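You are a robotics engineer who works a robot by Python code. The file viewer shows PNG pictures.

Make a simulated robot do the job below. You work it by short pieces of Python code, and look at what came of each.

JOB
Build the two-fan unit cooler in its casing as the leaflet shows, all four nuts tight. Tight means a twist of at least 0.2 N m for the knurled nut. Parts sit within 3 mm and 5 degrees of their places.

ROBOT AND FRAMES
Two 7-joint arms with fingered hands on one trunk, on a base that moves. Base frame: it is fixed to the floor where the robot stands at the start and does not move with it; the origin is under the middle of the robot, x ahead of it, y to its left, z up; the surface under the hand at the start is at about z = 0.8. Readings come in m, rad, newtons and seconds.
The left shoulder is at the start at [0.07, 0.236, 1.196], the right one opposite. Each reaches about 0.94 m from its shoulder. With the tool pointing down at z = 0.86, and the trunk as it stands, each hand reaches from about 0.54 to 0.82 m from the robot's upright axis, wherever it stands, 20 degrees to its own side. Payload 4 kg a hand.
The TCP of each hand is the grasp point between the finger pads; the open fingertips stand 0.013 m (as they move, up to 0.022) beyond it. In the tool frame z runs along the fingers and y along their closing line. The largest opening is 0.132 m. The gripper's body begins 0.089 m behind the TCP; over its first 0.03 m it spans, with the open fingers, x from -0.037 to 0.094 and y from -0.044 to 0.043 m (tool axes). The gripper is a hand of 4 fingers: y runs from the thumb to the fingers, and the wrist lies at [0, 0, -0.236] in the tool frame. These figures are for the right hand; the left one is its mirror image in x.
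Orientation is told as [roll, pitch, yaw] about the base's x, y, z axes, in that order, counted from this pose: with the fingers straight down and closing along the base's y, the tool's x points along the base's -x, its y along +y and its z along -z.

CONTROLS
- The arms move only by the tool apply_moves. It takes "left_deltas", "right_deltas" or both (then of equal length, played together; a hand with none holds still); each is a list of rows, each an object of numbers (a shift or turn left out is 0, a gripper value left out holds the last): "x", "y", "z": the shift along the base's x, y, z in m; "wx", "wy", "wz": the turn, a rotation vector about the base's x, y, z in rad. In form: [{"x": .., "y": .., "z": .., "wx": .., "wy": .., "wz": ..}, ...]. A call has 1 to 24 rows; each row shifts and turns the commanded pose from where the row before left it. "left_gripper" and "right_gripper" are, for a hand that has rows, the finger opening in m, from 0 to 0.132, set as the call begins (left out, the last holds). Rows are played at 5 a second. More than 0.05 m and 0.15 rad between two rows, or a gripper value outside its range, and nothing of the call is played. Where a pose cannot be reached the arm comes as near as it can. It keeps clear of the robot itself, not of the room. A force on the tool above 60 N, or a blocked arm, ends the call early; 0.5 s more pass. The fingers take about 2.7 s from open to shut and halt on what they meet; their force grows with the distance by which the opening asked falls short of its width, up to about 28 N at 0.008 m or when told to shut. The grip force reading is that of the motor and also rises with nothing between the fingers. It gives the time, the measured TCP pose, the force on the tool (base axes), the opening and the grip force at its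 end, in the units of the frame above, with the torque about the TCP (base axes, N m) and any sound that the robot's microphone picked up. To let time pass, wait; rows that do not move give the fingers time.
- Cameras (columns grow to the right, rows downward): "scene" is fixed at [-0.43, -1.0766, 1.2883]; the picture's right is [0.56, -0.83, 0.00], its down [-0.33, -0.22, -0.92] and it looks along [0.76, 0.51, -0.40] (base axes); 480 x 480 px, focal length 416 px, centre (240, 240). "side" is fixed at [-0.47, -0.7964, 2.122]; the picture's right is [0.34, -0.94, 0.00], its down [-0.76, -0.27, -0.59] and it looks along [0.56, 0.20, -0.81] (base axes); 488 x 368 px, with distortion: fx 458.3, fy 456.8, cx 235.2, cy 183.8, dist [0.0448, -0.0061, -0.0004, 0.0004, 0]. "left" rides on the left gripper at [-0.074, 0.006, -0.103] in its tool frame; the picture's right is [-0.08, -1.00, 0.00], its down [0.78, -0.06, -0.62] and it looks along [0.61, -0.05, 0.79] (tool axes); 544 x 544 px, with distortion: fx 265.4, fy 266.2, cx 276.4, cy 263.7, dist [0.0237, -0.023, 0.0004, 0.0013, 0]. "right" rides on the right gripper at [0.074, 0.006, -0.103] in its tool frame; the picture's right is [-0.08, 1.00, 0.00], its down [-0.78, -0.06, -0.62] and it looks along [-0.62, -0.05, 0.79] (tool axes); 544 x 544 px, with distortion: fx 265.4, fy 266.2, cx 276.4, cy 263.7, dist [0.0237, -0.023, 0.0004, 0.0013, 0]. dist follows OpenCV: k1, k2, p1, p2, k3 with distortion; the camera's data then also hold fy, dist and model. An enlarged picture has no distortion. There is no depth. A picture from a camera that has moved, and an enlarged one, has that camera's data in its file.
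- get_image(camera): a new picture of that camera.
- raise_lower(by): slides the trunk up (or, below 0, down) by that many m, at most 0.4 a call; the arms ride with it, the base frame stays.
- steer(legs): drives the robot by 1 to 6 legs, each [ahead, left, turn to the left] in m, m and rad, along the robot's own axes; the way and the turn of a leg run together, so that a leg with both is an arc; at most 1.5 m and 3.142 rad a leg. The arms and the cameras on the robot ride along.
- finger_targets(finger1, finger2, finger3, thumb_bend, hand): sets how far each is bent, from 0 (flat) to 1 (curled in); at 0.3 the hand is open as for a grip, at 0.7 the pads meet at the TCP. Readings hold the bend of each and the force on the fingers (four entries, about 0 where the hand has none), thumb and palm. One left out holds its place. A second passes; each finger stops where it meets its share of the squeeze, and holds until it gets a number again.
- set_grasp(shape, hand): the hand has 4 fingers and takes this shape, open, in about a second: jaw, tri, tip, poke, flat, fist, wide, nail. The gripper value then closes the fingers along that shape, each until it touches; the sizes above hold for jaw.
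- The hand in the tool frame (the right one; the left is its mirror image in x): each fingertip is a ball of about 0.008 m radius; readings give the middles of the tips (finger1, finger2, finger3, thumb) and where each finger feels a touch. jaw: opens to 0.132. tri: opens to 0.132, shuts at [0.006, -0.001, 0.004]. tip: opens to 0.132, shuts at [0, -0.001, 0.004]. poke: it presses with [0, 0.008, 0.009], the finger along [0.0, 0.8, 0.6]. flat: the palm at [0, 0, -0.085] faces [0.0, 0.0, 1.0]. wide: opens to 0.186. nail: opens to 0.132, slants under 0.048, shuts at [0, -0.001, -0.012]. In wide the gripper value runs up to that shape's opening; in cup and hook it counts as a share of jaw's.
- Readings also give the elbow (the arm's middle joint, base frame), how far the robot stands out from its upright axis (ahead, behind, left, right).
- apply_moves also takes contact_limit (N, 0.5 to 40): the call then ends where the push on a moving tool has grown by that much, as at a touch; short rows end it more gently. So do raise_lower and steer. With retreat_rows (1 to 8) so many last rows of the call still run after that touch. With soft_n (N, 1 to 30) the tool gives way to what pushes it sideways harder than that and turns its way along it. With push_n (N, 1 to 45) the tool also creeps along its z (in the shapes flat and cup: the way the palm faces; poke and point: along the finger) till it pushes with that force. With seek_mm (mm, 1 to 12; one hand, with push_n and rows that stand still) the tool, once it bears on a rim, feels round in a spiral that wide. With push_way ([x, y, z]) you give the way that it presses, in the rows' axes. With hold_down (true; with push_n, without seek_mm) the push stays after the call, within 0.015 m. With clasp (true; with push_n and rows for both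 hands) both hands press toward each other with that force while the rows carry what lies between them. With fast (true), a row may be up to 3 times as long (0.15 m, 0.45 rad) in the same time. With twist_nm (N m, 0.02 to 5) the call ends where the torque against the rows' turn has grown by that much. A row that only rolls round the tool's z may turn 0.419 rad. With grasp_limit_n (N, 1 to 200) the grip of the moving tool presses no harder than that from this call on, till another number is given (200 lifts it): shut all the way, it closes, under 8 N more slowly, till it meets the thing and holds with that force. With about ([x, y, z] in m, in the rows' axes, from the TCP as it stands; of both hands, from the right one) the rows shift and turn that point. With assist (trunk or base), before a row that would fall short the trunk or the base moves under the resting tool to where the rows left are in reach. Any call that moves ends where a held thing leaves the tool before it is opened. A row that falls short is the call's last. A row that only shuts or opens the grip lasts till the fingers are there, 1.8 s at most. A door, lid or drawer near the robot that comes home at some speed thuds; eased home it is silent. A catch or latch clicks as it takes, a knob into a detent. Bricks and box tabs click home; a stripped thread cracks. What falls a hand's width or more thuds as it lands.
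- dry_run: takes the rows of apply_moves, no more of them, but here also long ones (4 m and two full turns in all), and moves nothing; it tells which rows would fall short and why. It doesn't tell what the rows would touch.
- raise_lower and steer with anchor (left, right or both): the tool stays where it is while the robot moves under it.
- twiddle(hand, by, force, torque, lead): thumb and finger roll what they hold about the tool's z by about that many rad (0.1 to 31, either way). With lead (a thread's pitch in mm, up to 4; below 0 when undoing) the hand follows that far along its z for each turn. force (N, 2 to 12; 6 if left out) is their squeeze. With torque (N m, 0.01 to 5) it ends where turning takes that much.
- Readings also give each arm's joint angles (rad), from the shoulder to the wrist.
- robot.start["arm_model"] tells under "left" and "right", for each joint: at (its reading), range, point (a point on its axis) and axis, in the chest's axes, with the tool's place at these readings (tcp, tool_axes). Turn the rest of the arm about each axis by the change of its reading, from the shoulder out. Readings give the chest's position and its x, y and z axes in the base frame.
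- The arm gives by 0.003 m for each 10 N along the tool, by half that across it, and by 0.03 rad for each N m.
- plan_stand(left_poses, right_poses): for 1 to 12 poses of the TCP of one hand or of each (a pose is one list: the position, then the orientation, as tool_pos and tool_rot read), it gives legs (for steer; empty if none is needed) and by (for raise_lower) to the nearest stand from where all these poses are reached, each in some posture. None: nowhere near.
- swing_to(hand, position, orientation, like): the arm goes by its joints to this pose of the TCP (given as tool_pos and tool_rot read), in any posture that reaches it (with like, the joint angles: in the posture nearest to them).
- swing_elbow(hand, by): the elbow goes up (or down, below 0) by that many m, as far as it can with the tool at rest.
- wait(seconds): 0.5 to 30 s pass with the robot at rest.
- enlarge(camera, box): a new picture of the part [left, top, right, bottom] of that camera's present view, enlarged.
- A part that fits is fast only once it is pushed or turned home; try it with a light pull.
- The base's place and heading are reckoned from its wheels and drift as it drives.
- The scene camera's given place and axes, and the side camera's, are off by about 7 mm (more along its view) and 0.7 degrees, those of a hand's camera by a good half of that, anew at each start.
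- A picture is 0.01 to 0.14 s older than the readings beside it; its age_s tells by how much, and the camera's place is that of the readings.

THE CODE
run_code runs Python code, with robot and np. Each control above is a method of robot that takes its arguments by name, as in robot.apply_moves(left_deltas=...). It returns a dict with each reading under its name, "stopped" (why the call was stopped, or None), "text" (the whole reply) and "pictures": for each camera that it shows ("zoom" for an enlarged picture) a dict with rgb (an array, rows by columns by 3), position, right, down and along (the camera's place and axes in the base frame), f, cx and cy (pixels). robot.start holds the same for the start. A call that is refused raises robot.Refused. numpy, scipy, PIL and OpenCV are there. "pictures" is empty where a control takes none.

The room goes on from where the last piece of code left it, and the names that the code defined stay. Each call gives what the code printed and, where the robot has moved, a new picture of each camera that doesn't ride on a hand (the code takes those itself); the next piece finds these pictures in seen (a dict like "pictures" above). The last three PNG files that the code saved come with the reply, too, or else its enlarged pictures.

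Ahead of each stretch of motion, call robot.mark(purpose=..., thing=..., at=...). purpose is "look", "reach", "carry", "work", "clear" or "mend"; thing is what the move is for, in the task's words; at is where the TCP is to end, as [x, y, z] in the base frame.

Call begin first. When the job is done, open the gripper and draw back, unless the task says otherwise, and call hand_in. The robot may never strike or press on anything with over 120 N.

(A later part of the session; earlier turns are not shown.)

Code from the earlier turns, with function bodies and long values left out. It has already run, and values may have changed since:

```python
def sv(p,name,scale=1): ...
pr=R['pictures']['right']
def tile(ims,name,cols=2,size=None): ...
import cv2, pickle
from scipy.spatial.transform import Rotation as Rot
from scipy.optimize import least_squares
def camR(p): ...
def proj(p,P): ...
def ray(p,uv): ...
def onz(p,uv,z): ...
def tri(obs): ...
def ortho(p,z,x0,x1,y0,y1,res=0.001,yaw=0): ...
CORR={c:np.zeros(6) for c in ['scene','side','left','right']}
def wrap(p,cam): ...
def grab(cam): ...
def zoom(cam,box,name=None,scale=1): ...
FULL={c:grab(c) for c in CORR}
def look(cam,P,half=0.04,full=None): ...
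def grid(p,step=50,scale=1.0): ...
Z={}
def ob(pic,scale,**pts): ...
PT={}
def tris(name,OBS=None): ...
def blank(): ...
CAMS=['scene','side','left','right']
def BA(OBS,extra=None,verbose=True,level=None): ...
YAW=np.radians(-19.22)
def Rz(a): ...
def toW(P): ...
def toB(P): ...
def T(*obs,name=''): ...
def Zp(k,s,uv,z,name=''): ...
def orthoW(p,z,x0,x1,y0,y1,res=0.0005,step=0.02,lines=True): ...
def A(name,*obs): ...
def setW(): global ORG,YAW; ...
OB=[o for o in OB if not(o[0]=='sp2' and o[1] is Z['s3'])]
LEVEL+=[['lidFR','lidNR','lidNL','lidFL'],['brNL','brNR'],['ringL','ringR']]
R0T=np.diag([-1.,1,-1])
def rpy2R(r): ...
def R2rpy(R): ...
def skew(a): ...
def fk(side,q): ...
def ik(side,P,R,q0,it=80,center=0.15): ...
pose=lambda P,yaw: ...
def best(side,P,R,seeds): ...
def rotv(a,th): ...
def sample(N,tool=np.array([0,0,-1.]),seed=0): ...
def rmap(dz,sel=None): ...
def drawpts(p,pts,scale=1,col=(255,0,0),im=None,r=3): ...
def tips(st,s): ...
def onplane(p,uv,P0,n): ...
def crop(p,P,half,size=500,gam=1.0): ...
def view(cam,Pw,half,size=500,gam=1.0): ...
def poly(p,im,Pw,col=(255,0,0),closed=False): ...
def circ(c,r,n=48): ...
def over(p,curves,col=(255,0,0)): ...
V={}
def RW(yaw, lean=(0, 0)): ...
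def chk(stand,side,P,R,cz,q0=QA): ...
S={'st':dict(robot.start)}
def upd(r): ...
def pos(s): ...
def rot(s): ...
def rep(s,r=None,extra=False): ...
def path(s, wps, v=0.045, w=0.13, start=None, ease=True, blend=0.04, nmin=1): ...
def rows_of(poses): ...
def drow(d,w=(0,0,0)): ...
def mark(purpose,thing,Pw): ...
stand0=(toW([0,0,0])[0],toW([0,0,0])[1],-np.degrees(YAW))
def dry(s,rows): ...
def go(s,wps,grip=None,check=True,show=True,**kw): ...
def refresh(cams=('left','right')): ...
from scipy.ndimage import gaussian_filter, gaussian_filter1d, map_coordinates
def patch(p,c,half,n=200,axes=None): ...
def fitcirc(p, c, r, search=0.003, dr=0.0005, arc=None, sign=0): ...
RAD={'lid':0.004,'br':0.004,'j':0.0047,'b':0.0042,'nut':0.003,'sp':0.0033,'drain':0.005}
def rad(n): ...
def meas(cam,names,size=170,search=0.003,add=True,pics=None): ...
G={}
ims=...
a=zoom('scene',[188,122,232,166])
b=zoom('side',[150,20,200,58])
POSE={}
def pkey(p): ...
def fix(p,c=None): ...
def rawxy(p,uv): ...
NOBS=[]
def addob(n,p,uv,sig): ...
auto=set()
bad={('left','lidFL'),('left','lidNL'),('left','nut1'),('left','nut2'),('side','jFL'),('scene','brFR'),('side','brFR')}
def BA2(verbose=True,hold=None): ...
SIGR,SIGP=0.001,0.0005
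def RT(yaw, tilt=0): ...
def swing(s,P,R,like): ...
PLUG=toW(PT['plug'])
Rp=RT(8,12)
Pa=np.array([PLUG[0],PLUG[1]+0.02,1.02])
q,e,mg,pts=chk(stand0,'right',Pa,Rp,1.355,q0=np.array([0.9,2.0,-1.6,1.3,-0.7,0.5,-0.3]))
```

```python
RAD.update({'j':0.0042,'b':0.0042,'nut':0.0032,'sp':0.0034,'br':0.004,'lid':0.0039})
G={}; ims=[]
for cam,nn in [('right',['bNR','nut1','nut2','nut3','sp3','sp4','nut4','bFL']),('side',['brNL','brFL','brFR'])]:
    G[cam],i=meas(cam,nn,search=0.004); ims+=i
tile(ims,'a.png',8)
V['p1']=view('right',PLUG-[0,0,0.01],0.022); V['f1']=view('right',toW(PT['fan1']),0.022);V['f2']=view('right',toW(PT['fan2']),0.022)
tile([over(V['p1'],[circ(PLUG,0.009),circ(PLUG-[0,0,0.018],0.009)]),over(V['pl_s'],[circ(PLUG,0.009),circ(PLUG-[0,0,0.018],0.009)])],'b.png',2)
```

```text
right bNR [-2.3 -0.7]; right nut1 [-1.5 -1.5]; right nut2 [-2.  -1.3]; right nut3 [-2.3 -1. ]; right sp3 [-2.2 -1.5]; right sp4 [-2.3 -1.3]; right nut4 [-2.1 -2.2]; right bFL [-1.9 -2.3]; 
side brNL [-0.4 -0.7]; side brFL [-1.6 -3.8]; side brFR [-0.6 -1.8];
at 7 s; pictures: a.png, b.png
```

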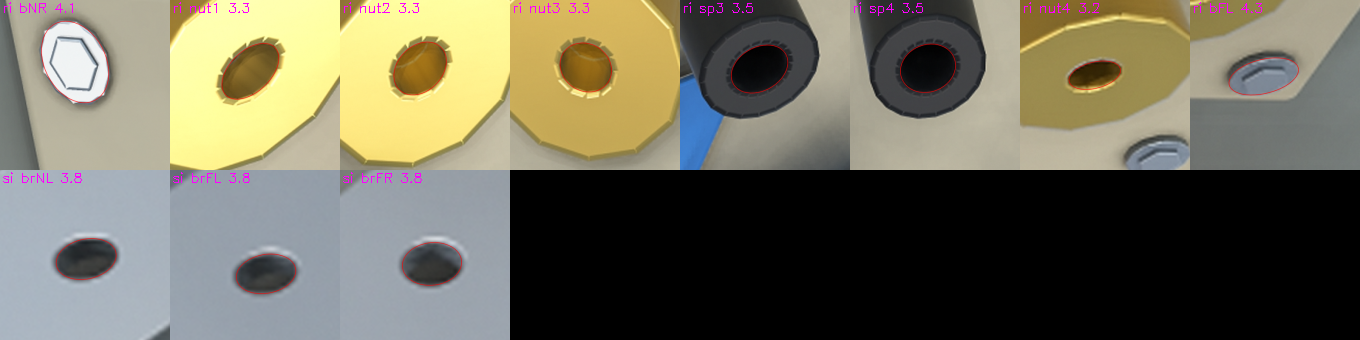

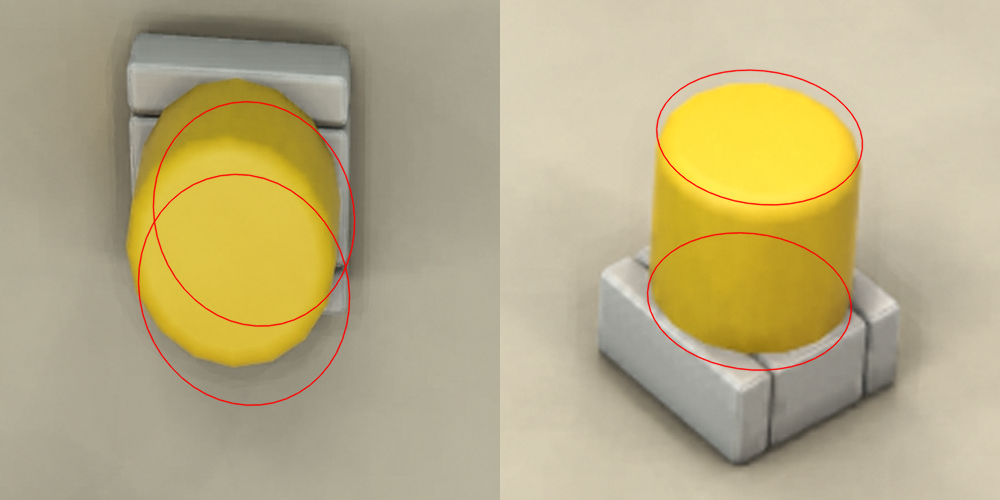

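```python
def commit(G,bad=(),sig=0.00015):
    for cam in G:
        for n,p,uv in G[cam]:
            if (cam,n) not in bad: addob(n,p,uv,sig if n[:3]!='nut' else 0.0003)
commit(G,bad={('side','brFL'),('side','brFR')})
BA2(); setW()
PLUG=toW(PT['plug']); print('plug',PLUG,'drain',toW(PT['drain']))
mark('reach','yellow drain plug',PLUG-[0,0,0.001])
go('right',[(PLUG+[0,0,0.035],Rp)],grip=0.04,v=0.017,check=False); rep('right',extra=True)
refresh(['right'])
G={}; G['right'],ims=meas('right',['nut3','sp4','nut4'],search=0.004)
V['p1']=view('right',PLUG-[0,0,0.01],0.022)
hs=look('scene',toB(pos('right')+[0,0,0.035]),0.085); Z['hs1']=hs; ST1=dict(S['st'])
tile(ims,'a.png',8); tile([FULL['right'],over(V['p1'],[circ(PLUG-[0,0,0.002],0.009),circ(PLUG-[0,0,0.017],0.009)])],'b.png',2)
sv(drawpts(hs,tips(S['st'],'right'),2),'c.png')
```

```text
scene deg [-0.49  0.4   0.82] mm [0.1 0.3 1.6] sd [0.03 0.07 0.04] [1.9 1.6 2. ]
side deg [-0.47 -0.05 -0.38] mm [  0.9  -0.3 -10.9] sd [0.07 0.07 0.07] [2.2 2.3 2.3]
left deg [-0.15  0.33 -0.17] mm [ 1.   1.2 -0.2] sd [0.09 0.08 0.09] [1.7 1.5 1.6]
right deg [-0.44  0.01 -0.14] mm [ 3.  -0.7  4.7] sd [0.07 0.08 0.08] [1.6 1.5 1.5]
   left [ 0.554  -0.0653  1.1573] [ 0.1  0.1 -0.9  0.4  0.2 -0.1]
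   left [ 0.5545 -0.066   1.3167] [-0.3  0.2  0.7 -0.3 -0.1  0.1]
   right [-0.0117 -0.7793  1.1045] [-0.  -1.   0.8  0.1  0.3  0. ]
   right [ 0.3682 -0.4628  1.1726] [ 0.2  0.8 -1.1  0.2 -0.1  0.3]
   right [ 0.3691 -0.4632  1.3317] [-0.6  0.2  0.2 -0.1 -0.2 -0.1]
rms 0.59 worst [('c2', 'side', [0.4, -2.3]), ('c8', 'scene', [-0.1, 2.1]), ('c1', 'side', [-0.3, -2.0]), ('ringL', 'scene', [1.9, -0.3]), ('c6', 'scene', [0.4, 1.9])]
ORG [ 0.3127 -0.3326  0.    ] -19.275825640321536
plug [-0.0652 -0.5413  0.8351] drain [-0.0003  0.1828  0.822 ]
right t=9.4 pos [-0.0663 -0.5418  0.8707] yaw 8.0 lean (-11.6,-1.7) F [-0.3 -0.4  0.1] T [-0.01 -0.03 -0.01] open 0.0393 grip 0.0 | stopped: None
   more: {"right joints allow a turn about the tool's z of": [4.712, -3.491]}
right t=9.4 pos [-0.0663 -0.5418  0.8707] yaw 8.0 lean (-11.6,-1.7) F [-0.3 -0.4  0.1] T [-0.01 -0.03 -0.01] open 0.0393 grip 0.0 | stopped: None
   q [1.182, 1.89, -2.34, 1.121, -0.264, 0.574, -0.192] chest [0.001, -0.0051, 1.3551] 
   bend [0.59, 0.59, 0.59, 0.58] ff [0.0, 0.0, 0.0, 0.1, 0.0, 0.1] tips [[0.0229, 0.0269, 0.005], [-0.0006, 0.0267, 0.0041], [-0.0235, 0.0271, 0.0052], [0.0003, -0.0299, 0.0032]]
   more: {"right joints allow a turn about the tool's z of": [4.712, -3.491]}
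right nut3 [1.3 1.7]; right sp4 [-1.  -2.7]; right nut4 [-4.8 -3.7];
at 9 s; pictures: scene, side, a.png, b.png, c.png
```

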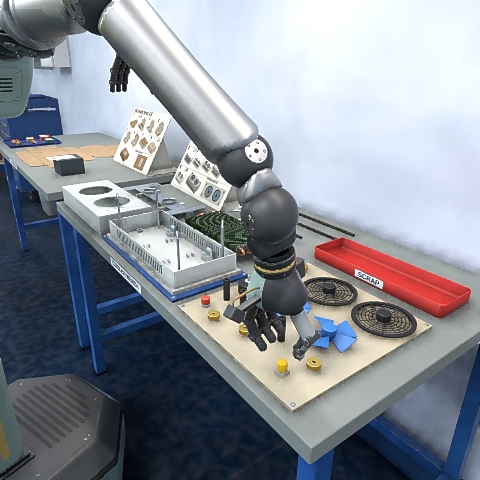

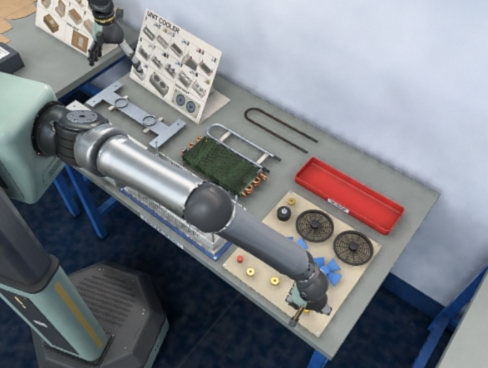

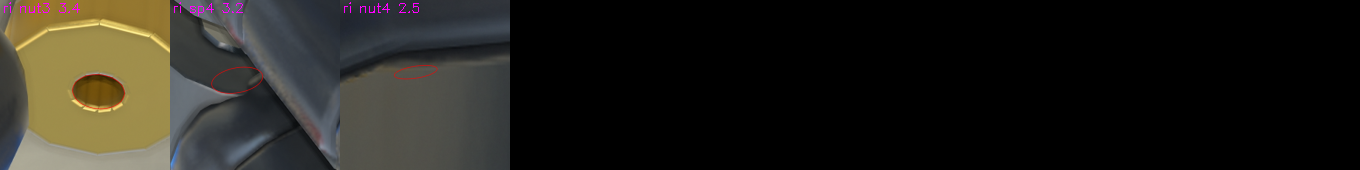

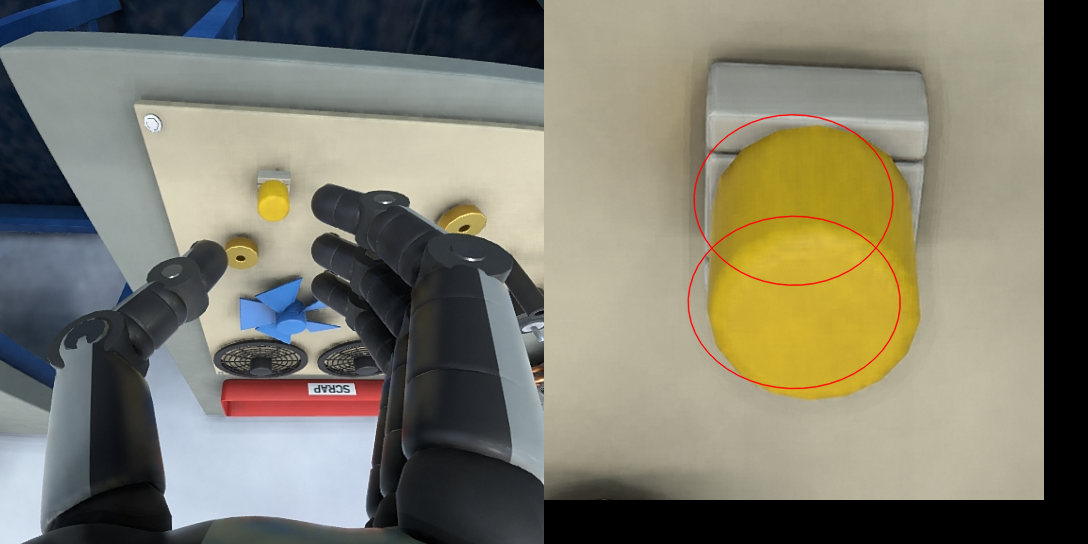

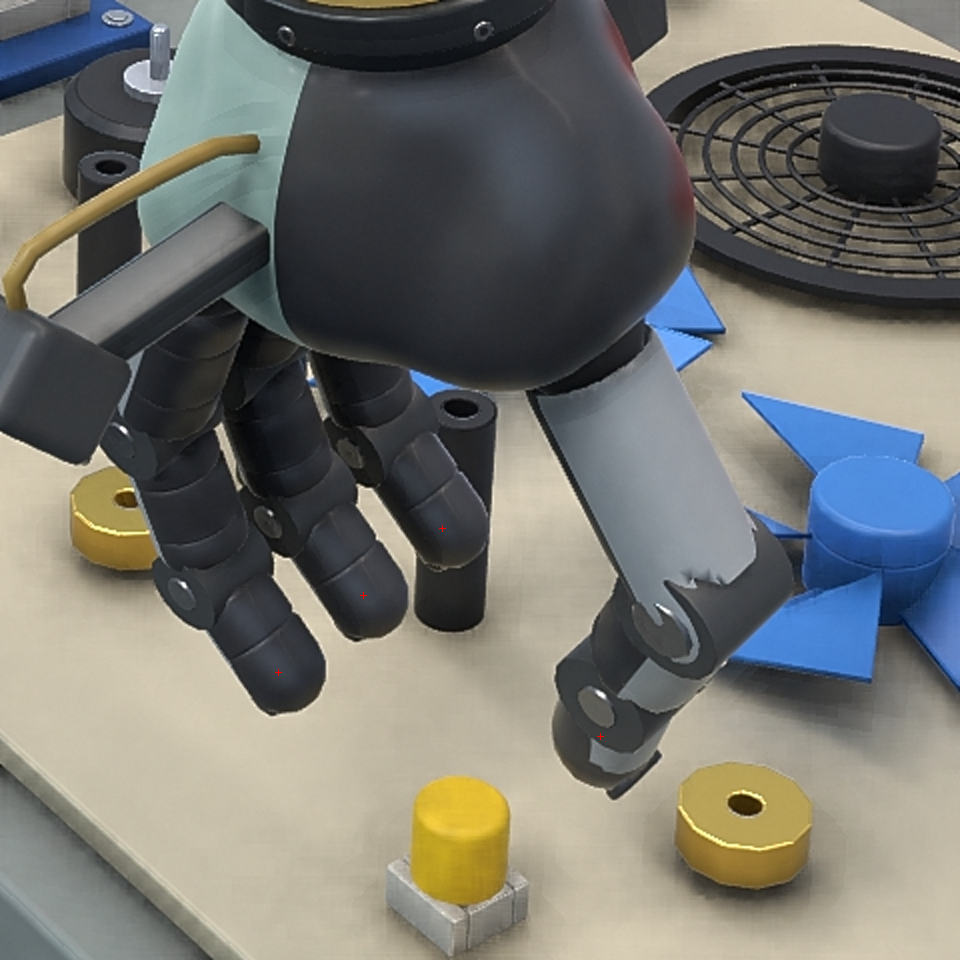

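```python
G={}; G['right'],ims=meas('right',['bNR','nut3','nut2'],search=0.004); tile(ims,'a.png',3)
commit(G); BA2(); setW()
def toolpose(st,s): return np.array(st[s+'_tool_pos']),rpy2R(st[s+'_tool_rot'])
Pt,Rt=toolpose(ST1,'right')
for nm,uv,x in [('th1',(660,628),0.0125),('th2',(598,709),0.0115),('f1',(120,437),0.0345),('f2',(180,592),0.0335),('f2 mid',(265,520),0.0105),('f2 far',(350,452),-0.0125)]:
    X=onplane(Z['hs1'],np.array(uv)/2,Pt+Rt@[x,0,0],Rt[:,0]); print(nm,(X-Pt)@Rt)
f=FULL['right']
for nm,uv,x in [('th1',(85,334),0.0125),('th2',(171,271),0.0115),('f1',(478,251),0.0345),('f2',(384,199),0.0335)]:
    X=onplane(f,np.array(uv),Pt+Rt@[x,0,0],Rt[:,0]); print('hc',nm,(X-Pt)@Rt)
Pt0,Rt0=toolpose(robot.start,'right'); f0=wrap(pr,'right')
for nm,uv,x in [('th1',(120,548),0.0125),('th2',(142,443),0.0115),('f1',(827,417),0.0345),('f2',(769,318),0.0335)]:
    X=onplane(f0,np.array(uv)/1.6,Pt0+Rt0@[x,0,0],Rt0[:,0]); print('hc open',nm,(X-Pt0)@Rt0)
PLUG=toW(PT['plug']); print(PLUG, pos('right'))
tile([over(V['p1'],[circ(PLUG-[0,0,0.002],0.009),circ(PLUG-[0,0,0.017],0.009)]),over(V['pl_s'],[circ(PLUG-[0,0,0.002],0.009),circ(PLUG-[0,0,0.017],0.009),circ(PLUG-[0,0,0.025],0.009)])],'b.png',2)
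```

```text
right bNR [0.2 1.3]; right nut3 [1.3 1.7]; right nut2 [0.7 3.2]; 
scene deg [-0.49  0.36  0.8 ] mm [-1.4 -0.2  3.1] sd [0.03 0.07 0.04] [1.7 1.6 1.9]
side deg [-0.48 -0.06 -0.43] mm [ 0.2  0.  -8.9] sd [0.07 0.07 0.06] [2.1 2.3 2.1]
left deg [-0.14  0.35 -0.21] mm [1.4 1.6 0. ] sd [0.09 0.08 0.08] [1.7 1.4 1.6]
right deg [-0.47  0.03 -0.21] mm [ 3.  -1.1  4.5] sd [0.07 0.08 0.07] [1.6 1.4 1.5]
   left [ 0.554  -0.0653  1.1573] [ 0.2  0.1 -1.   0.4  0.2 -0.2]
   left [ 0.5545 -0.066   1.3167] [-0.3  0.2  0.8 -0.3 -0.2  0.2]
   right [-0.0198 -0.7984  0.9573] [-0.2  0.6  0.1 -0.7 -0.3  0.4]
   right [-0.0117 -0.7793  1.1045] [ 0.1 -1.5  0.5  0.7  0.5 -0.1]
   right [ 0.3682 -0.4628  1.1726] [ 0.2  0.7 -1.   0.2 -0.1  0.1]
   right [ 0.3691 -0.4632  1.3317] [-0.6  0.2  0.2 -0.1 -0.2 -0.1]
rms 0.58 worst [('c2', 'side', [0.3, -2.3]), ('c8', 'scene', [-0.1, 2.1]), ('c1', 'side', [-0.3, -2.1]), ('c6', 'scene', [0.4, 1.9]), ('ringL', 'scene', [1.9, -0.3])]
ORG [ 0.3124 -0.3324  0.    ] -19.3372626628161
th1 [ 0.0125 -0.0545 -0.0495]
th2 [ 0.0115 -0.0386 -0.0198]
f1 [ 0.0345  0.0477 -0.0506]
f2 [ 0.0335  0.0395 -0.0171]
f2 mid [ 0.0105  0.0399 -0.0168]
f2 far [-0.0125  0.0395 -0.0166]
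hc th1 [ 0.0125 -0.0535 -0.0494]
hc th2 [ 0.0115 -0.0372 -0.0205]
hc f1 [ 0.0345  0.0502 -0.0501]
hc f2 [ 0.0335  0.0398 -0.0181]
hc open th1 [ 0.0125 -0.054  -0.052 ]
hc open th2 [ 0.0115 -0.0685 -0.0207]
hc open f1 [ 0.0345  0.0561 -0.0541]
hc open f2 [ 0.0335  0.0673 -0.023 ]
[-0.065  -0.5404  0.8359] [-0.0653 -0.5419  0.8707]
at 9 s; pictures: a.png, b.png
```

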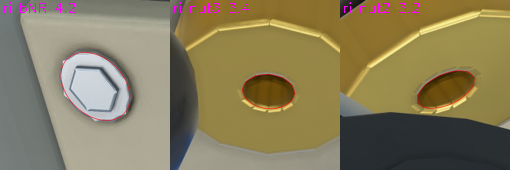

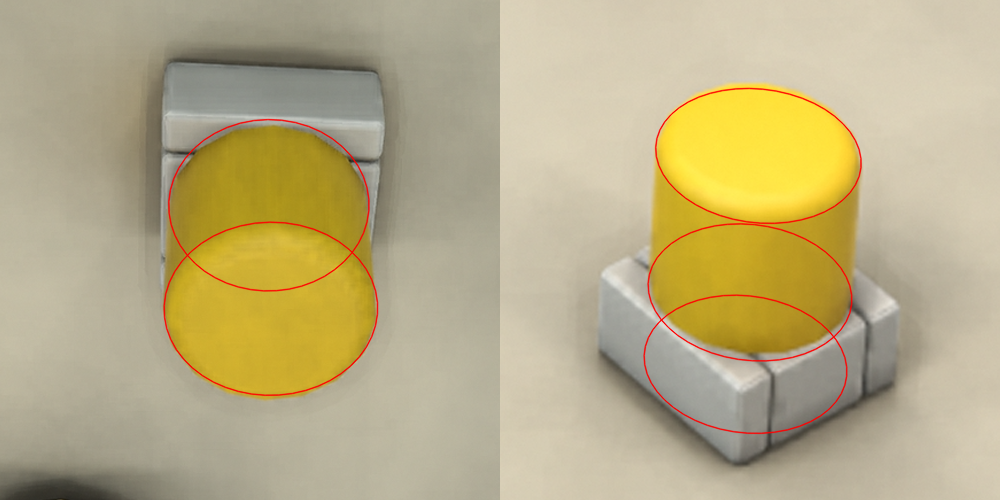

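```python
def truepose(s,f=None):
    f=f or FULL[s]; P,R=toolpose(S['st'],s)
    a=fix(f,CORR[s]); b=fix(f); dR=camR(b).T@camR(a)
    return toW(b['position']+dR@(P-a['position'])),Rz(YAW).T@dR@R
print('true',truepose('right')[0],'read',pos('right'))
def chain(b,thumb=False):
    B=np.array([0.030,-0.094]); L1,L2,L3=0.049,0.034,0.0252
    def at(b):
        ty=0.074-(b-0.3)*0.165+(0.002 if thumb else 0); a3=np.radians((13-(b-0.3)*121) if thumb else (12-(b-0.3)*143))
        T_=np.array([ty,0.0045]); J2=T_-L3*np.array([np.sin(a3),np.cos(a3)]); d=J2-B; D=min(np.linalg.norm(d),L1+L2-1e-5)
        a1=np.arctan2(d[0],d[1])+np.arccos((L1**2+D**2-L2**2)/(2*L1*D)); J1=B+L1*np.array([np.sin(a1),np.cos(a1)]); return np.array([B,J1,J2,T_])
    if b>=0.3: C=at(b)
    else:
        u=np.array([0.072,0.081])/np.hypot(0.072,0.081); F=np.array([B,B+L1*u,B+(L1+L2)*u,B+(L1+L2+L3)*u]); C=F+(at(0.3)-F)*b/0.3
    if thumb: C=C*[-1,1]
    return C
def handpts(bends,side='right',vis=True):
    P=[];r=[]
    for k,x in enumerate([0.023,0,-0.023,0]):
        C=chain(bends[k],k==3); e=0.001 if k==3 else 0
        for i in range(3):
            for t in np.linspace(0,1,7)[1:]:
                q=C[i]*(1-t)+C[i+1]*t; P.append([x,q[0],q[1]]); r.append([0.0105,0.0095,0.008][i]+e+(0.002 if vis and t==1 and i<2 else 0))
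    for x in np.linspace(-0.028,0.028,5):
        for y in np.linspace(-0.034,0.034,6):
            for z in (-0.098,-0.125): P.append([x,y,z]); r.append(0.012)
    for x,z in [(0.05,-0.112),(0.078,-0.11),(0.082,-0.118)]: P.append([x,0.006,z]); r.append(0.016 if x>0.06 else 0.008)
    P=np.array(P)
    if side=='left': P[:,0]*=-1
    return P,np.array(r)
def dbox(P,c,h):
    d=np.abs(P-c)-h; return np.linalg.norm(np.maximum(d,0),axis=1)+np.minimum(d.max(1),0)
def dcyl(P,c,rad_,z0,z1):
    d=np.c_[np.hypot(P[:,0]-c[0],P[:,1]-c[1])-rad_,np.maximum(P[:,2]-z1,z0-P[:,2])]; return np.linalg.norm(np.maximum(d,0),axis=1)+np.minimum(d.max(1),0)
ZRIM=toW(PT['rimFL'])[2]; ZFL=ZRIM-0.0485; ZST=toW(PT['sFL'])[2]; print(ZRIM,ZFL,ZST,toW(PT['drain']))
def casing(P):
    zc=(ZRIM+ZFL)/2; hz=(ZRIM-ZFL)/2
    d={'floor':P[:,2]-ZFL}
    for s_,n in((1,'L'),(-1,'R')): d['wall'+n]=dbox(P,[0,s_*0.1985,zc],[0.084,0.0015,hz])
    for s_,n in((1,'F'),(-1,'N')):
        d['wall'+n]=dbox(P,[s_*0.0825,0,zc],[0.0015,0.2,hz])
        for t_,m in((1,'L'),(-1,'R')): d['stud'+n+m]=dcyl(P,[s_*0.06,t_*0.178],0.003,ZFL,ZST)
    return d
def clear(Ptcp,R,bends,side='right',obs=casing,up=(0,),vis=True,all=False):
    H,r=handpts(bends,side,vis); best=(9,None,None); al={}
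    for dz in up:
        for k,d in obs(H@R.T+Ptcp+[0,0,dz]).items():
            d=d-r; i=d.argmin(); al[k]=min(al.get(k,9),round(d[i]*1000,1))
            if d[i]<best[0]: best=(d[i],k,i)
    return al if all else best
GP=toW(PT['drain'])+[0,0,0.016-0.004]
res=[]
for tilt in range(0,46,3):
  for yaw in range(60,121,3):
    for b3 in (0,0.1,0.2,0.3,0.45):
        R=RT(yaw,tilt); Pt_=GP-R@[0,0,0.0045]
        c=clear(Pt_,R,[0.64,0.635,b3,0.635],up=(0,0.02,0.04,0.07)); res.append((round(c[0]*1000,1),c[1],int(c[2]),tilt,yaw,b3))
res.sort(key=lambda x:-x[0]); print('option 1',res[:8])
res=[]
for lean in range(0,31,3):
  for dl in range(-20,21,4):
   for b1 in (0.6,0.7):
    R=RT(90+42.6); R=Rz(np.radians(dl))@Rot.from_rotvec([np.radians(lean),0,0]).as_matrix()@R; Pt_=GP-R@[-0.0115,0,0.0045]
    c=clear(Pt_,R,[b1,0.64,0.66,0.67],up=(0,0.02,0.04,0.07)); res.append((round(c[0]*1000,1),c[1],int(c[2]),lean,dl,b1))
res.sort(key=lambda x:-x[0]); print('option 3',res[:8])
blank()
```

```text
true [-0.0652 -0.5426  0.8702] read [-0.0653 -0.5419  0.8707]
0.8637348741824292 0.8152348741824292 0.9473059956959405 [-0.0003  0.1826  0.8229]
option 1 [(np.float64(0.2), 'floor', 17, 30, 99, 0), (np.float64(-0.5), 'studNL', 23, 6, 81, 0), (np.float64(-0.5), 'studNL', 23, 6, 81, 0.1), (np.float64(-0.5), 'studNL', 23, 6, 81, 0.2), (np.float64(-0.5), 'studNL', 23, 6, 81, 0.3), (np.float64(-0.6), 'wallL', 47, 6, 81, 0.45), (np.float64(-0.9), 'floor', 17, 33, 96, 0), (np.float64(-0.9), 'floor', 17, 33, 99, 0)]
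option 3 [(np.float64(3.3), 'wallL', 65, 15, -12, 0.7), (np.float64(2.7), 'wallL', 53, 12, -16, 0.6), (np.float64(2.7), 'wallL', 53, 12, -16, 0.7), (np.float64(2.6), 'studFL', 59, 9, -16, 0.6), (np.float64(2.6), 'studFL', 59, 9, -16, 0.7), (np.float64(2.6), 'wallL', 53, 15, -16, 0.7), (np.float64(2.1), 'wallL', 65, 12, -12, 0.6), (np.float64(2.1), 'wallL', 65, 12, -12, 0.7)]
at 9 s; pictures: z.png
```

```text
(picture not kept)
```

```python
from scipy.optimize import minimize
def o1(x,all=False):
    R=RT(x[0],x[1])@Rot.from_rotvec([np.radians(x[2]),0,0]).as_matrix(); Pt_=GP-R@[0,0,0.0045]
    c=clear(Pt_,R,[0.64,0.635,float(np.clip(x[3],0,0.6)),0.635],up=(0,0.015,0.03,0.06),all=all)
    return c if all else -c[0]*1000+max(0,abs(x[2])-8)
def R3(x): return Rz(np.radians(x[0]))@Rot.from_rotvec([np.radians(x[1]),0,0]).as_matrix()@Rot.from_rotvec([0,np.radians(x[2]),0]).as_matrix()@RT(90+42.6)
def o3(x,all=False):
    R=R3(x); Pt_=GP-R@[-0.0115,0,0.0045]
    c=clear(Pt_,R,[0.7,0.63,0.66,0.67],up=(0,0.015,0.03,0.06),all=all)
    return c if all else -c[0]*1000+max(0,abs(x[2])-5)
for x0 in [[81,6,0,0.1],[78,10,5,0.1],[78,10,-5,0.1],[99,30,0,0],[75,0,5,0.2]]:
    s=minimize(o1,x0,method='Nelder-Mead',options=dict(maxfev=200,initial_simplex=np.r_[[x0],x0+np.diag([4,4,4,0.1])])); print(np.round(s.x,1),round(-s.fun,1),{k:float(v) for k,v in o1(s.x,True).items() if v<9})
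for x0 in [[-12,15,0],[-5,18,3]]:
    s=minimize(o3,x0,method='Nelder-Mead',options=dict(maxfev=200,initial_simplex=np.r_[[x0],x0+np.diag([4,4,3])])); print(np.round(s.x,1),round(-s.fun,1),{k:float(v) for k,v in o3(s.x,True).items() if v<9})
blank()
```

```text
[79.4 12.  -5.2  0.1] 1.9 {'floor': 8.5, 'wallL': 1.9, 'studFL': 1.9, 'wallN': 7.4, 'studNL': 1.9}
[78.4 19.1 -7.4  0.2] 3.5 {'floor': 6.3, 'wallL': 3.5, 'studFL': 3.5, 'wallN': 5.4, 'studNL': 3.5}
[78.3 19.3 -7.6  0.2] 3.5 {'floor': 6.3, 'wallL': 3.5, 'studFL': 3.5, 'wallN': 5.5, 'studNL': 3.5}
[93.4 33.2 -8.  -0.1] 1.2 {'floor': 1.2, 'wallL': 2.6, 'studFL': 1.2, 'wallN': 8.9, 'studNL': 1.2}
[77.  17.9 -7.4 -0.5] 2.9 {'floor': 6.8, 'wallL': 3.0, 'studFL': 2.9, 'studNL': 2.9}
[-10.6  17.4  -5. ] 3.9 {'floor': 3.9, 'wallL': 3.9, 'studFL': 8.2, 'studNL': 7.7}
[-10.6  17.4  -5. ] 3.9 {'floor': 3.9, 'wallL': 3.9, 'studFL': 8.2, 'studNL': 7.7}
at 9 s; pictures: z.png
```

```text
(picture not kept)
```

```python
def RP(yaw): return RT(yaw,17)@Rot.from_rotvec([np.radians(-6),0,0]).as_matrix()
print(o1([78.7,17,-6,0.2],True))
def go(s,wps,grip=None,check=False,show=True,start=None,**kw):
    pk={k:kw.pop(k) for k in ['v','w','ease','blend','nmin'] if k in kw}
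    rows=rows_of(path(s,wps,start=start,**pk)); assert len(rows)<=24,len(rows)
    if check:
        t=dry(s,rows)
        if 'every row' not in t: raise RuntimeError('NOT MOVED: '+t)
    a={s+'_deltas':rows}; a.update(kw)
    if grip is not None: a[s+'_gripper']=grip
    r=upd(robot.apply_moves(**a))
    if show: rep(s)
    return r
GC=np.array([0,-0.001,0.0045])
Rg=RP(8); Pg=PLUG-[0,0,0.005]-Rg@GC
mark('reach','yellow drain plug',Pg)
go('right',[(Pg+[0,0,0.018],Rg),(Pg,Rg)],start=truepose('right'),v=0.012,w=0.04,blend=0.008)
print('target',Pg)
refresh(['right'])
V['p2']=view('right',PLUG-[0,0,0.005],0.035,600); V['p3']=view('scene',PLUG-[0,0,0.0],0.04,600)
cv=[circ(PLUG-[0,0,0.002],0.009),circ(PLUG-[0,0,0.016],0.009)]
tile([drawpts(V[k],tips(S['st'],'right'),im=over(V[k],cv),col=(0,255,0)) for k in ['p2','p3']],'a.png',2)
```

```text
{'floor': np.float64(6.7), 'wallL': np.float64(3.1), 'wallR': 9, 'wallF': 9, 'studFL': np.float64(3.1), 'studFR': 9, 'wallN': np.float64(6.7), 'studNL': np.float64(2.1), 'studNR': 9}
right t=14.3 pos [-0.0662 -0.541   0.8363] yaw 10.0 lean (-15.8,-8.4) F [-0.2 -0.2  0. ] T [0.03 0.01 0.01] open 0.0397 grip 0.1 | stopped: None
   more: {"right joints allow a turn about the tool's z of": [2.443, -4.014]}
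target [-0.0664 -0.5401  0.8353]
at 14 s; pictures: scene, side, a.png
```

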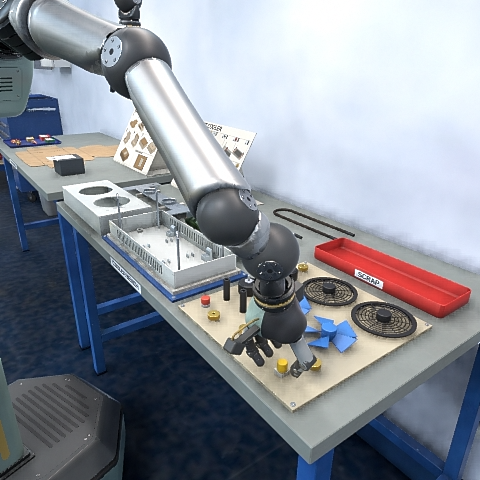

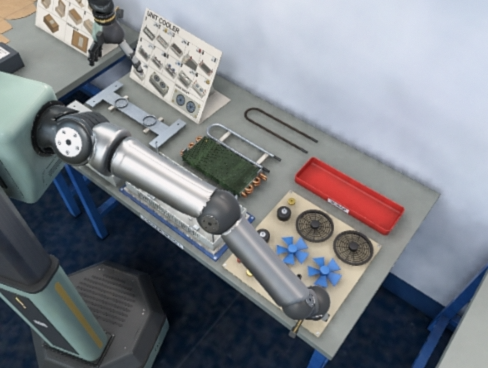

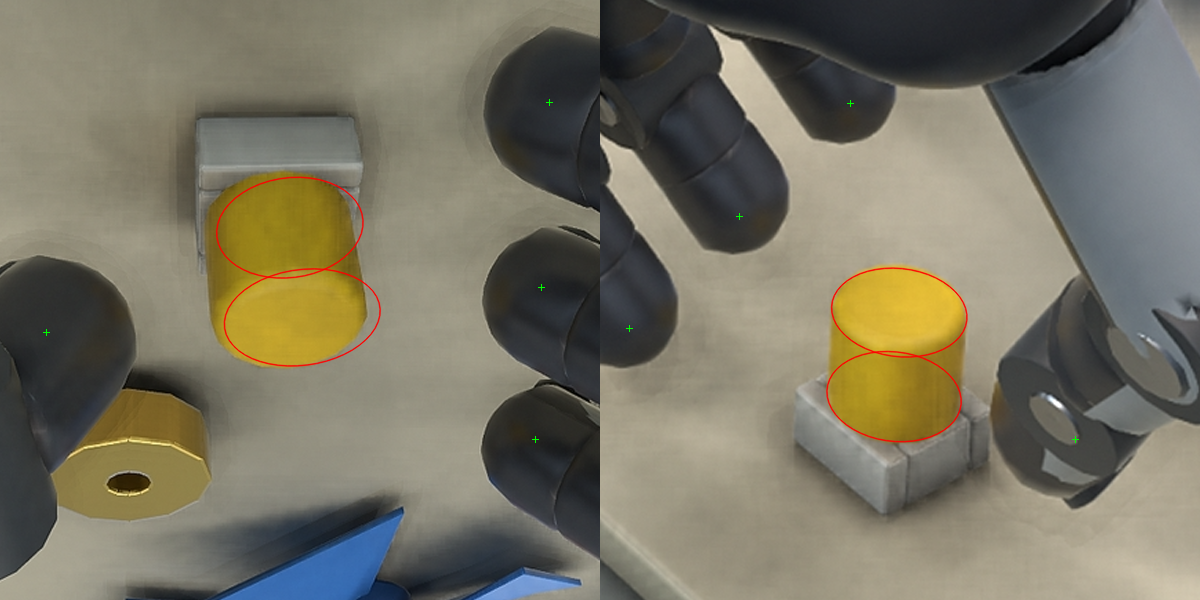

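```python
mark('reach','yellow drain plug',Pg)
upd(robot.finger_targets(hand='right',finger1=0.64,finger2=0.75,finger3=0.2,thumb_bend=0.75)); rep('right',extra=True)
refresh(['right'])
V['p2']=view('right',PLUG-[0,0,0.005],0.035,600); V['p3']=view('scene',PLUG+[0,0.02,0.02],0.08,600)
tile([drawpts(V[k],tips(S['st'],'right'),im=over(V[k],cv),col=(0,255,0)) for k in ['p2','p3']],'a.png',2)
```

```text
right t=15.6 pos [-0.0639 -0.5403  0.8371] yaw 10.0 lean (-15.9,-8.3) F [-0.2  0.2  2. ] T [ 0.02 -0.   -0.01] open 0.013 grip 12.2 | stopped: None
   q [-0.634, 1.419, -1.297, 0.66, 0.874, 0.628, 0.714] chest [0.002, -0.0034, 1.3567] 
   bend [0.64, 0.61, 0.33, 0.75] ff [0.0, 11.3, 0.0, 0.1, 13.4, 0.1] tips [[0.0233, 0.0171, 0.0046], [-0.0011, 0.0236, 0.0057], [-0.0233, 0.0699, 0.0039], [-0.0003, 0.0031, -0.0015]]
   more: {'left_mean force': [0.13, 0.18, -0.07], 'right_mean force': [0.25, -0.97, 2.27], 'right_touch': [None, [-0.0002, 0.0199, 0.009], None, [-0.0011, 0.0043, 0.0089]]}
at 16 s; pictures: scene, side, a.png
```

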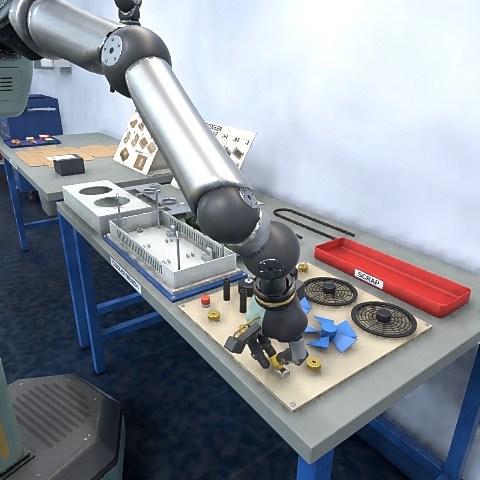

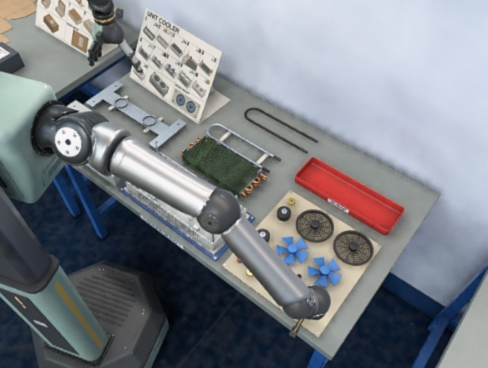

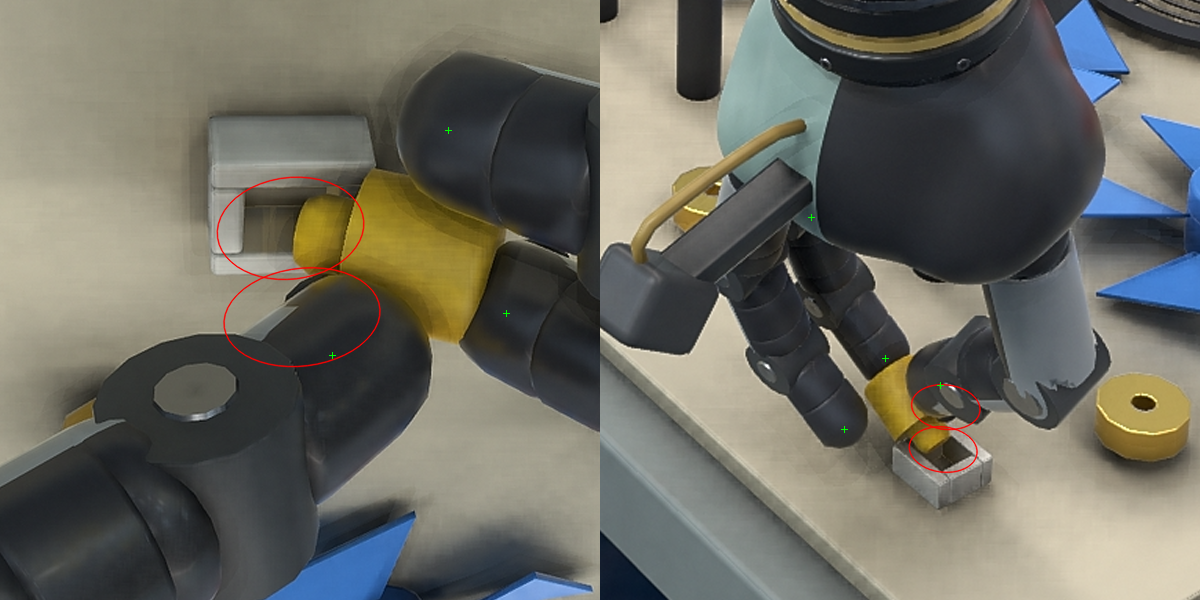

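```python
c0=PLUG+[0,0.008,-0.008]
V['m1']=view('right',c0,0.024,700); V['m2']=view('scene',c0,0.024,700); V['m3']=view('side',c0,0.03,700)
tile([V['m1'],V['m2'],V['m3']],'a.png',2)
print(toW(tips(S['st'],'right')))
print(S['last']['text'])
```

```text
[[-0.0877 -0.5261  0.8276]
 [-0.0654 -0.5162  0.8343]
 [-0.0529 -0.4681  0.8471]
 [-0.0646 -0.5375  0.8389]]
time: 15.6
left_tool_pos: [0.4786, -0.072, 1.2133]
left_tool_rot: [0.002, 0.003, 0.0]
left_ft_force: [0.1, 0.3, -0.5]
left_mean force: [0.13, 0.18, -0.07]
left_torque: [-0.02, 0.0, -0.02]
left_opening: 0.1318
left_gripper_force: 0.1
left_shape: jaw
left_bend: [0.3, 0.3, 0.3, 0.3]
left_finger forces: [0.1, 0.0, 0.0, 0.0, 0.0, 0.1]
left_fingertips: [[-0.0227, 0.0743, 0.0049], [-0.0001, 0.0745, 0.0051], [0.0224, 0.0737, 0.0053], [0.0006, -0.0761, 0.0043]]
left_joint angles: [2.283, -0.037, -1.953, 1.562, -1.162, 0.716, -1.532]
left_elbow: [0.3399, 0.1914, 1.5746]
right_tool_pos: [0.0731, -0.8211, 0.8371]
right_tool_rot: [0.103, -0.298, -0.194]
right_ft_force: [-0.1, 0.2, 2.0]
right_mean force: [0.25, -0.97, 2.27]
right_torque: [0.02, -0.01, -0.01]
right_opening: 0.013
right_gripper_force: 12.2
right_shape: fingers
right_bend: [0.64, 0.61, 0.33, 0.75]
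right_finger forces: [0.0, 11.3, 0.0, 0.1, 13.4, 0.1]
right_fingertips: [[0.0233, 0.0171, 0.0046], [-0.0011, 0.0236, 0.0057], [-0.0233, 0.0699, 0.0039], [-0.0003, 0.0031, -0.0015]]
right_touch: [-, [-0.0002, 0.0199, 0.009], -, [-0.0011, 0.0043, 0.0089]]
right_joint angles: [-0.634, 1.419, -1.297, 0.66, 0.874, 0.628, 0.714]
right_elbow: [0.0315, -0.575, 1.2859]
trunk travel left (down, up): [-0.835, 0.105]
robot x, y, heading: [0.0015, 0.0041, 0.001]
stands out: [0.58, 0.288, 0.296, 0.885]
chest position: [0.002, -0.0034, 1.3567]
chest axes: [[1.0, 0.0001, -0.0019], [-0.0001, 1.0, 0.0027], [0.0019, -0.0027, 1.0]]
at 16 s; pictures: a.png
```

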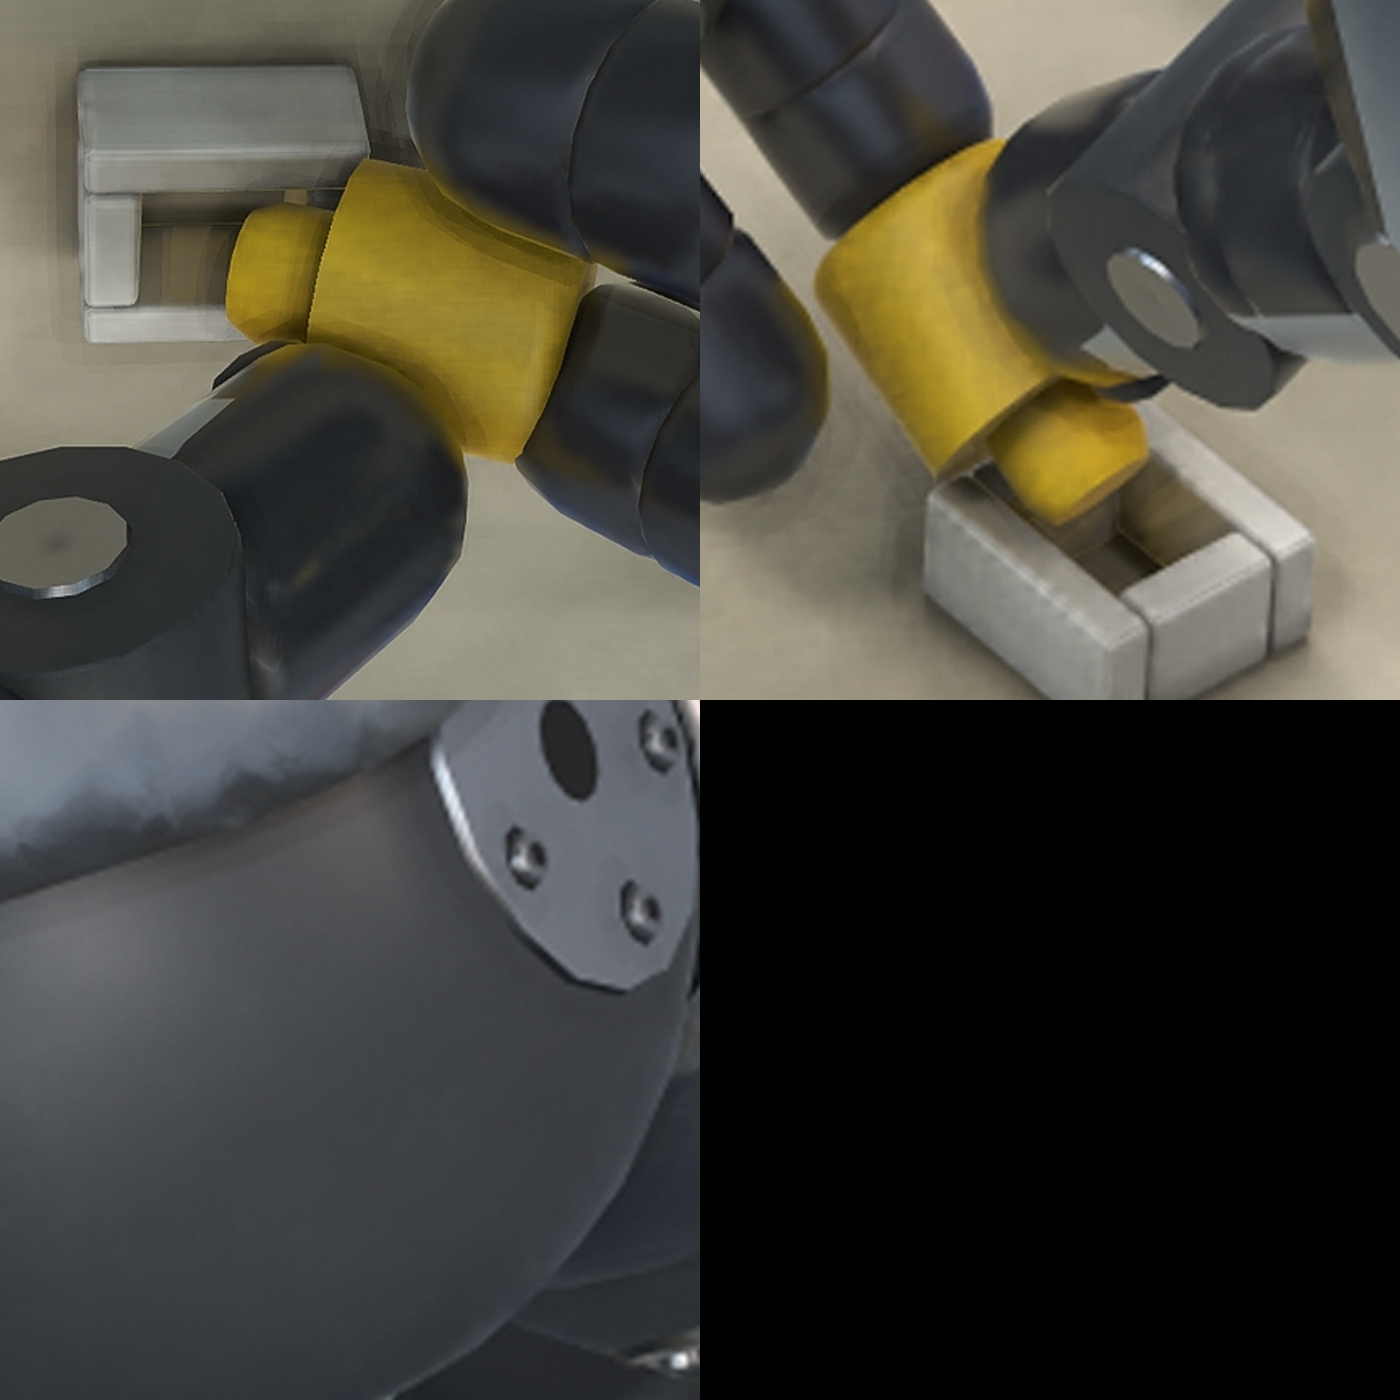

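```python
def cylpts(c,ax,r,h0,h1,n=40):
    ax=np.array(ax)/np.linalg.norm(ax); u=np.cross(ax,[1,0,0.01]); u/=np.linalg.norm(u); v=np.cross(ax,u); a=np.linspace(0,2*np.pi,n)
    ring=r*(np.outer(np.cos(a),u)+np.outer(np.sin(a),v)); return [np.array(c)+h0*ax+ring,np.array(c)+h1*ax+ring]
def hull_dist(p,rings,uv):
    H=cv2.convexHull(proj(fix(p),toB(np.concatenate(rings))).astype(np.float32))
    return np.array([cv2.pointPolygonTest(H,(float(a),float(b)),True) for a,b in uv])
def curve_dist(p,ring,uv):
    C=proj(fix(p),toB(ring)); return np.array([np.abs(cv2.pointPolygonTest(C.astype(np.float32).reshape(-1,1,2),(float(a),float(b)),True)) for a,b in uv])
def plugm(x):
    ax=np.array([np.sin(x[4]),np.sin(x[3])*np.cos(x[4]),np.cos(x[3])*np.cos(x[4])])
    return cylpts(x[:3],ax,0.009,0,0.015,80),cylpts(x[:3],ax,x[5],0,-x[6],80),ax
def ff(x):
    hd,stm,ax=plugm(x); d=x[7:9]
    return np.r_[hull_dist(V['m2'],hd,[(118,285),(180,387),(236,474),(150,215),(250,155)]),curve_dist(V['m2'],hd[0],[(240,474),(300,420),(355,377)]),hull_dist(V['m2'],stm,[(300,455),(335,510),(440,415)]),
      hull_dist(V['m1'],hd,np.array([(362,160),(335,205),(318,265),(308,335),(490,458),(550,390),(590,285)])+d),hull_dist(V['m1'],stm,np.array([(300,207),(265,205),(280,343),(232,290)])+d),(d-[-18,0])/2]
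s=least_squares(ff,[-0.065,-0.533,0.825,1.0,0,0.0048,0.005,-18,0],x_scale=[.001]*3+[.05]*2+[.001]*2+[3,3],diff_step=None,jac=lambda x:np.array([(ff(x+e)-ff(x-e))/(2*e.max()) for e in np.diag([5e-5]*3+[3e-3]*2+[5e-5]*2+[.5,.5])]).T)
print(s.x,np.degrees(s.x[3:5]),np.round(s.fun,1))
hd,stm,ax=plugm(s.x); XP=s.x.copy()
hold=[np.array([[-0.065+a*w,-0.5404+b*w,0.8195] for a,b in[(1,1),(1,-1),(-1,-1),(-1,1),(1,1)]]) for w in (0.0093,0.0055)]
tile([over(V[k],hd+stm+hold) for k in ['m1','m2']],'a.png',2)
u=np.array([0,-np.cos(s.x[3]),np.sin(s.x[3])])
for t in toW(tips(S['st'],'right')): print('axial %.4f lateral %.4f x %.4f'%((t-s.x[:3])@ax,(t-s.x[:3])@u,t[0]-s.x[0]))
```

```text
[-0.0665 -0.5338  0.8254  1.0471 -0.016   0.0047  0.0059 -8.9765 19.9063] [59.9935 -0.9143] [  1.9  -0.7  -0.5 -16.5  -8.9   1.4  12.8   9.7   0.3   0.   -2.2 -10.2  -6.5   2.8  15.2  21.5  -5.9  -9.    4.6  -0.6  -2.7   0.6   4.5  10. ]
axial 0.0081 lateral -0.0019 x -0.0212
axial 0.0197 lateral -0.0010 x 0.0011
axial 0.0675 lateral -0.0140 x 0.0136
axial 0.0035 lateral 0.0136 x 0.0019
at 16 s; pictures: a.png
```

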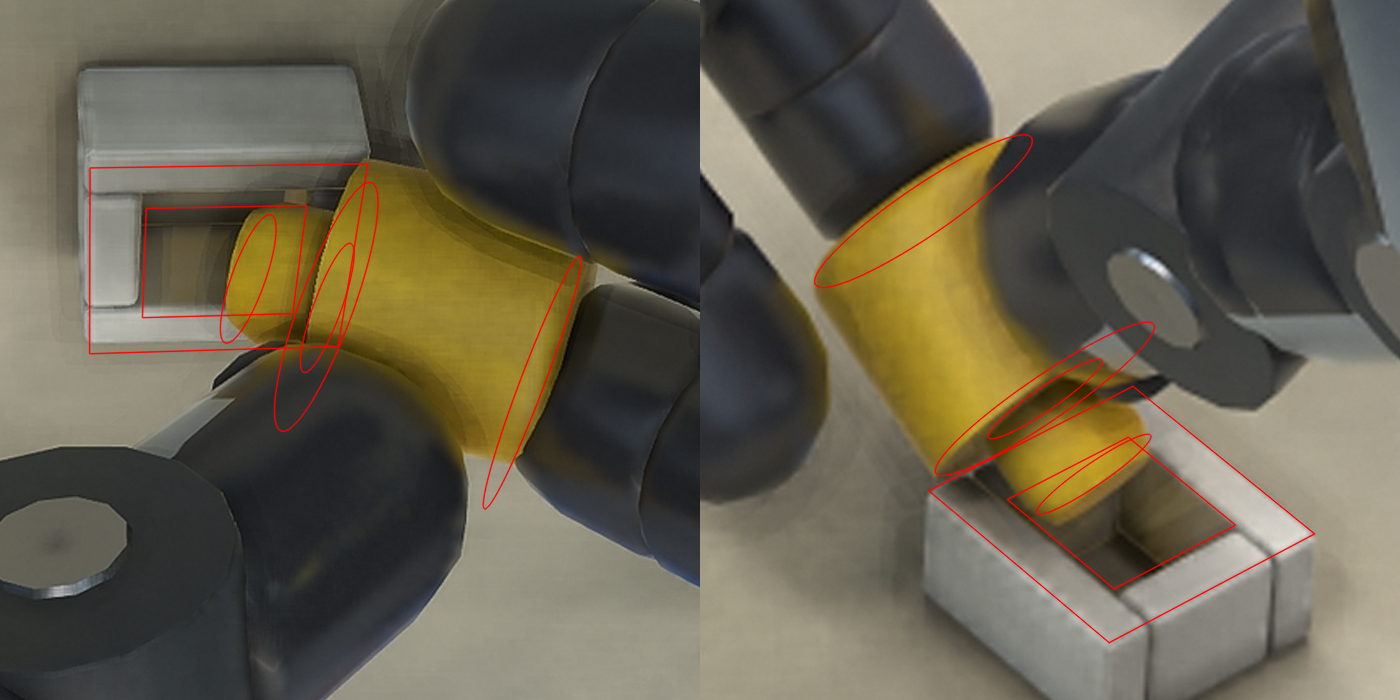

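```python
mark('mend','yellow drain plug',pos('right'))
upd(robot.finger_targets(hand='right',thumb_bend=0.70)); rep('right',extra=True)
refresh(['right'])
def plugviews(size=600,half=0.028):
    V['m1']=view('right',c0,half,size); V['m2']=view('scene',c0,half,size); tile([V['m1'],V['m2']],'a.png',2)
plugviews()
```

```text
right t=16.8 pos [-0.0668 -0.5391  0.8359] yaw 9.8 lean (-15.9,-8.2) F [-0.4  0.6  1.4] T [ 0.    0.   -0.01] open 0.0181 grip 1.4 | stopped: None
   q [-0.63, 1.417, -1.297, 0.66, 0.873, 0.63, 0.712] chest [0.0019, -0.0036, 1.3567] 
   bend [0.64, 0.59, 0.21, 0.7] ff [0.1, 1.4, 0.0, 0.0, 1.4, 0.1] tips [[0.0233, 0.0171, 0.0046], [-0.0003, 0.0244, 0.0067], [-0.0227, 0.0841, 0.0], [0.0001, -0.0058, 0.0032]]
   more: {'left_mean force': [-0.16, 0.06, -0.08], 'right_mean force': [-0.13, 0.55, 1.89], 'right_touch': [None, [0.001, 0.0197, 0.008], None, [0.0024, 0.0006, 0.0074]]}
at 17 s; pictures: scene, side, a.png
```

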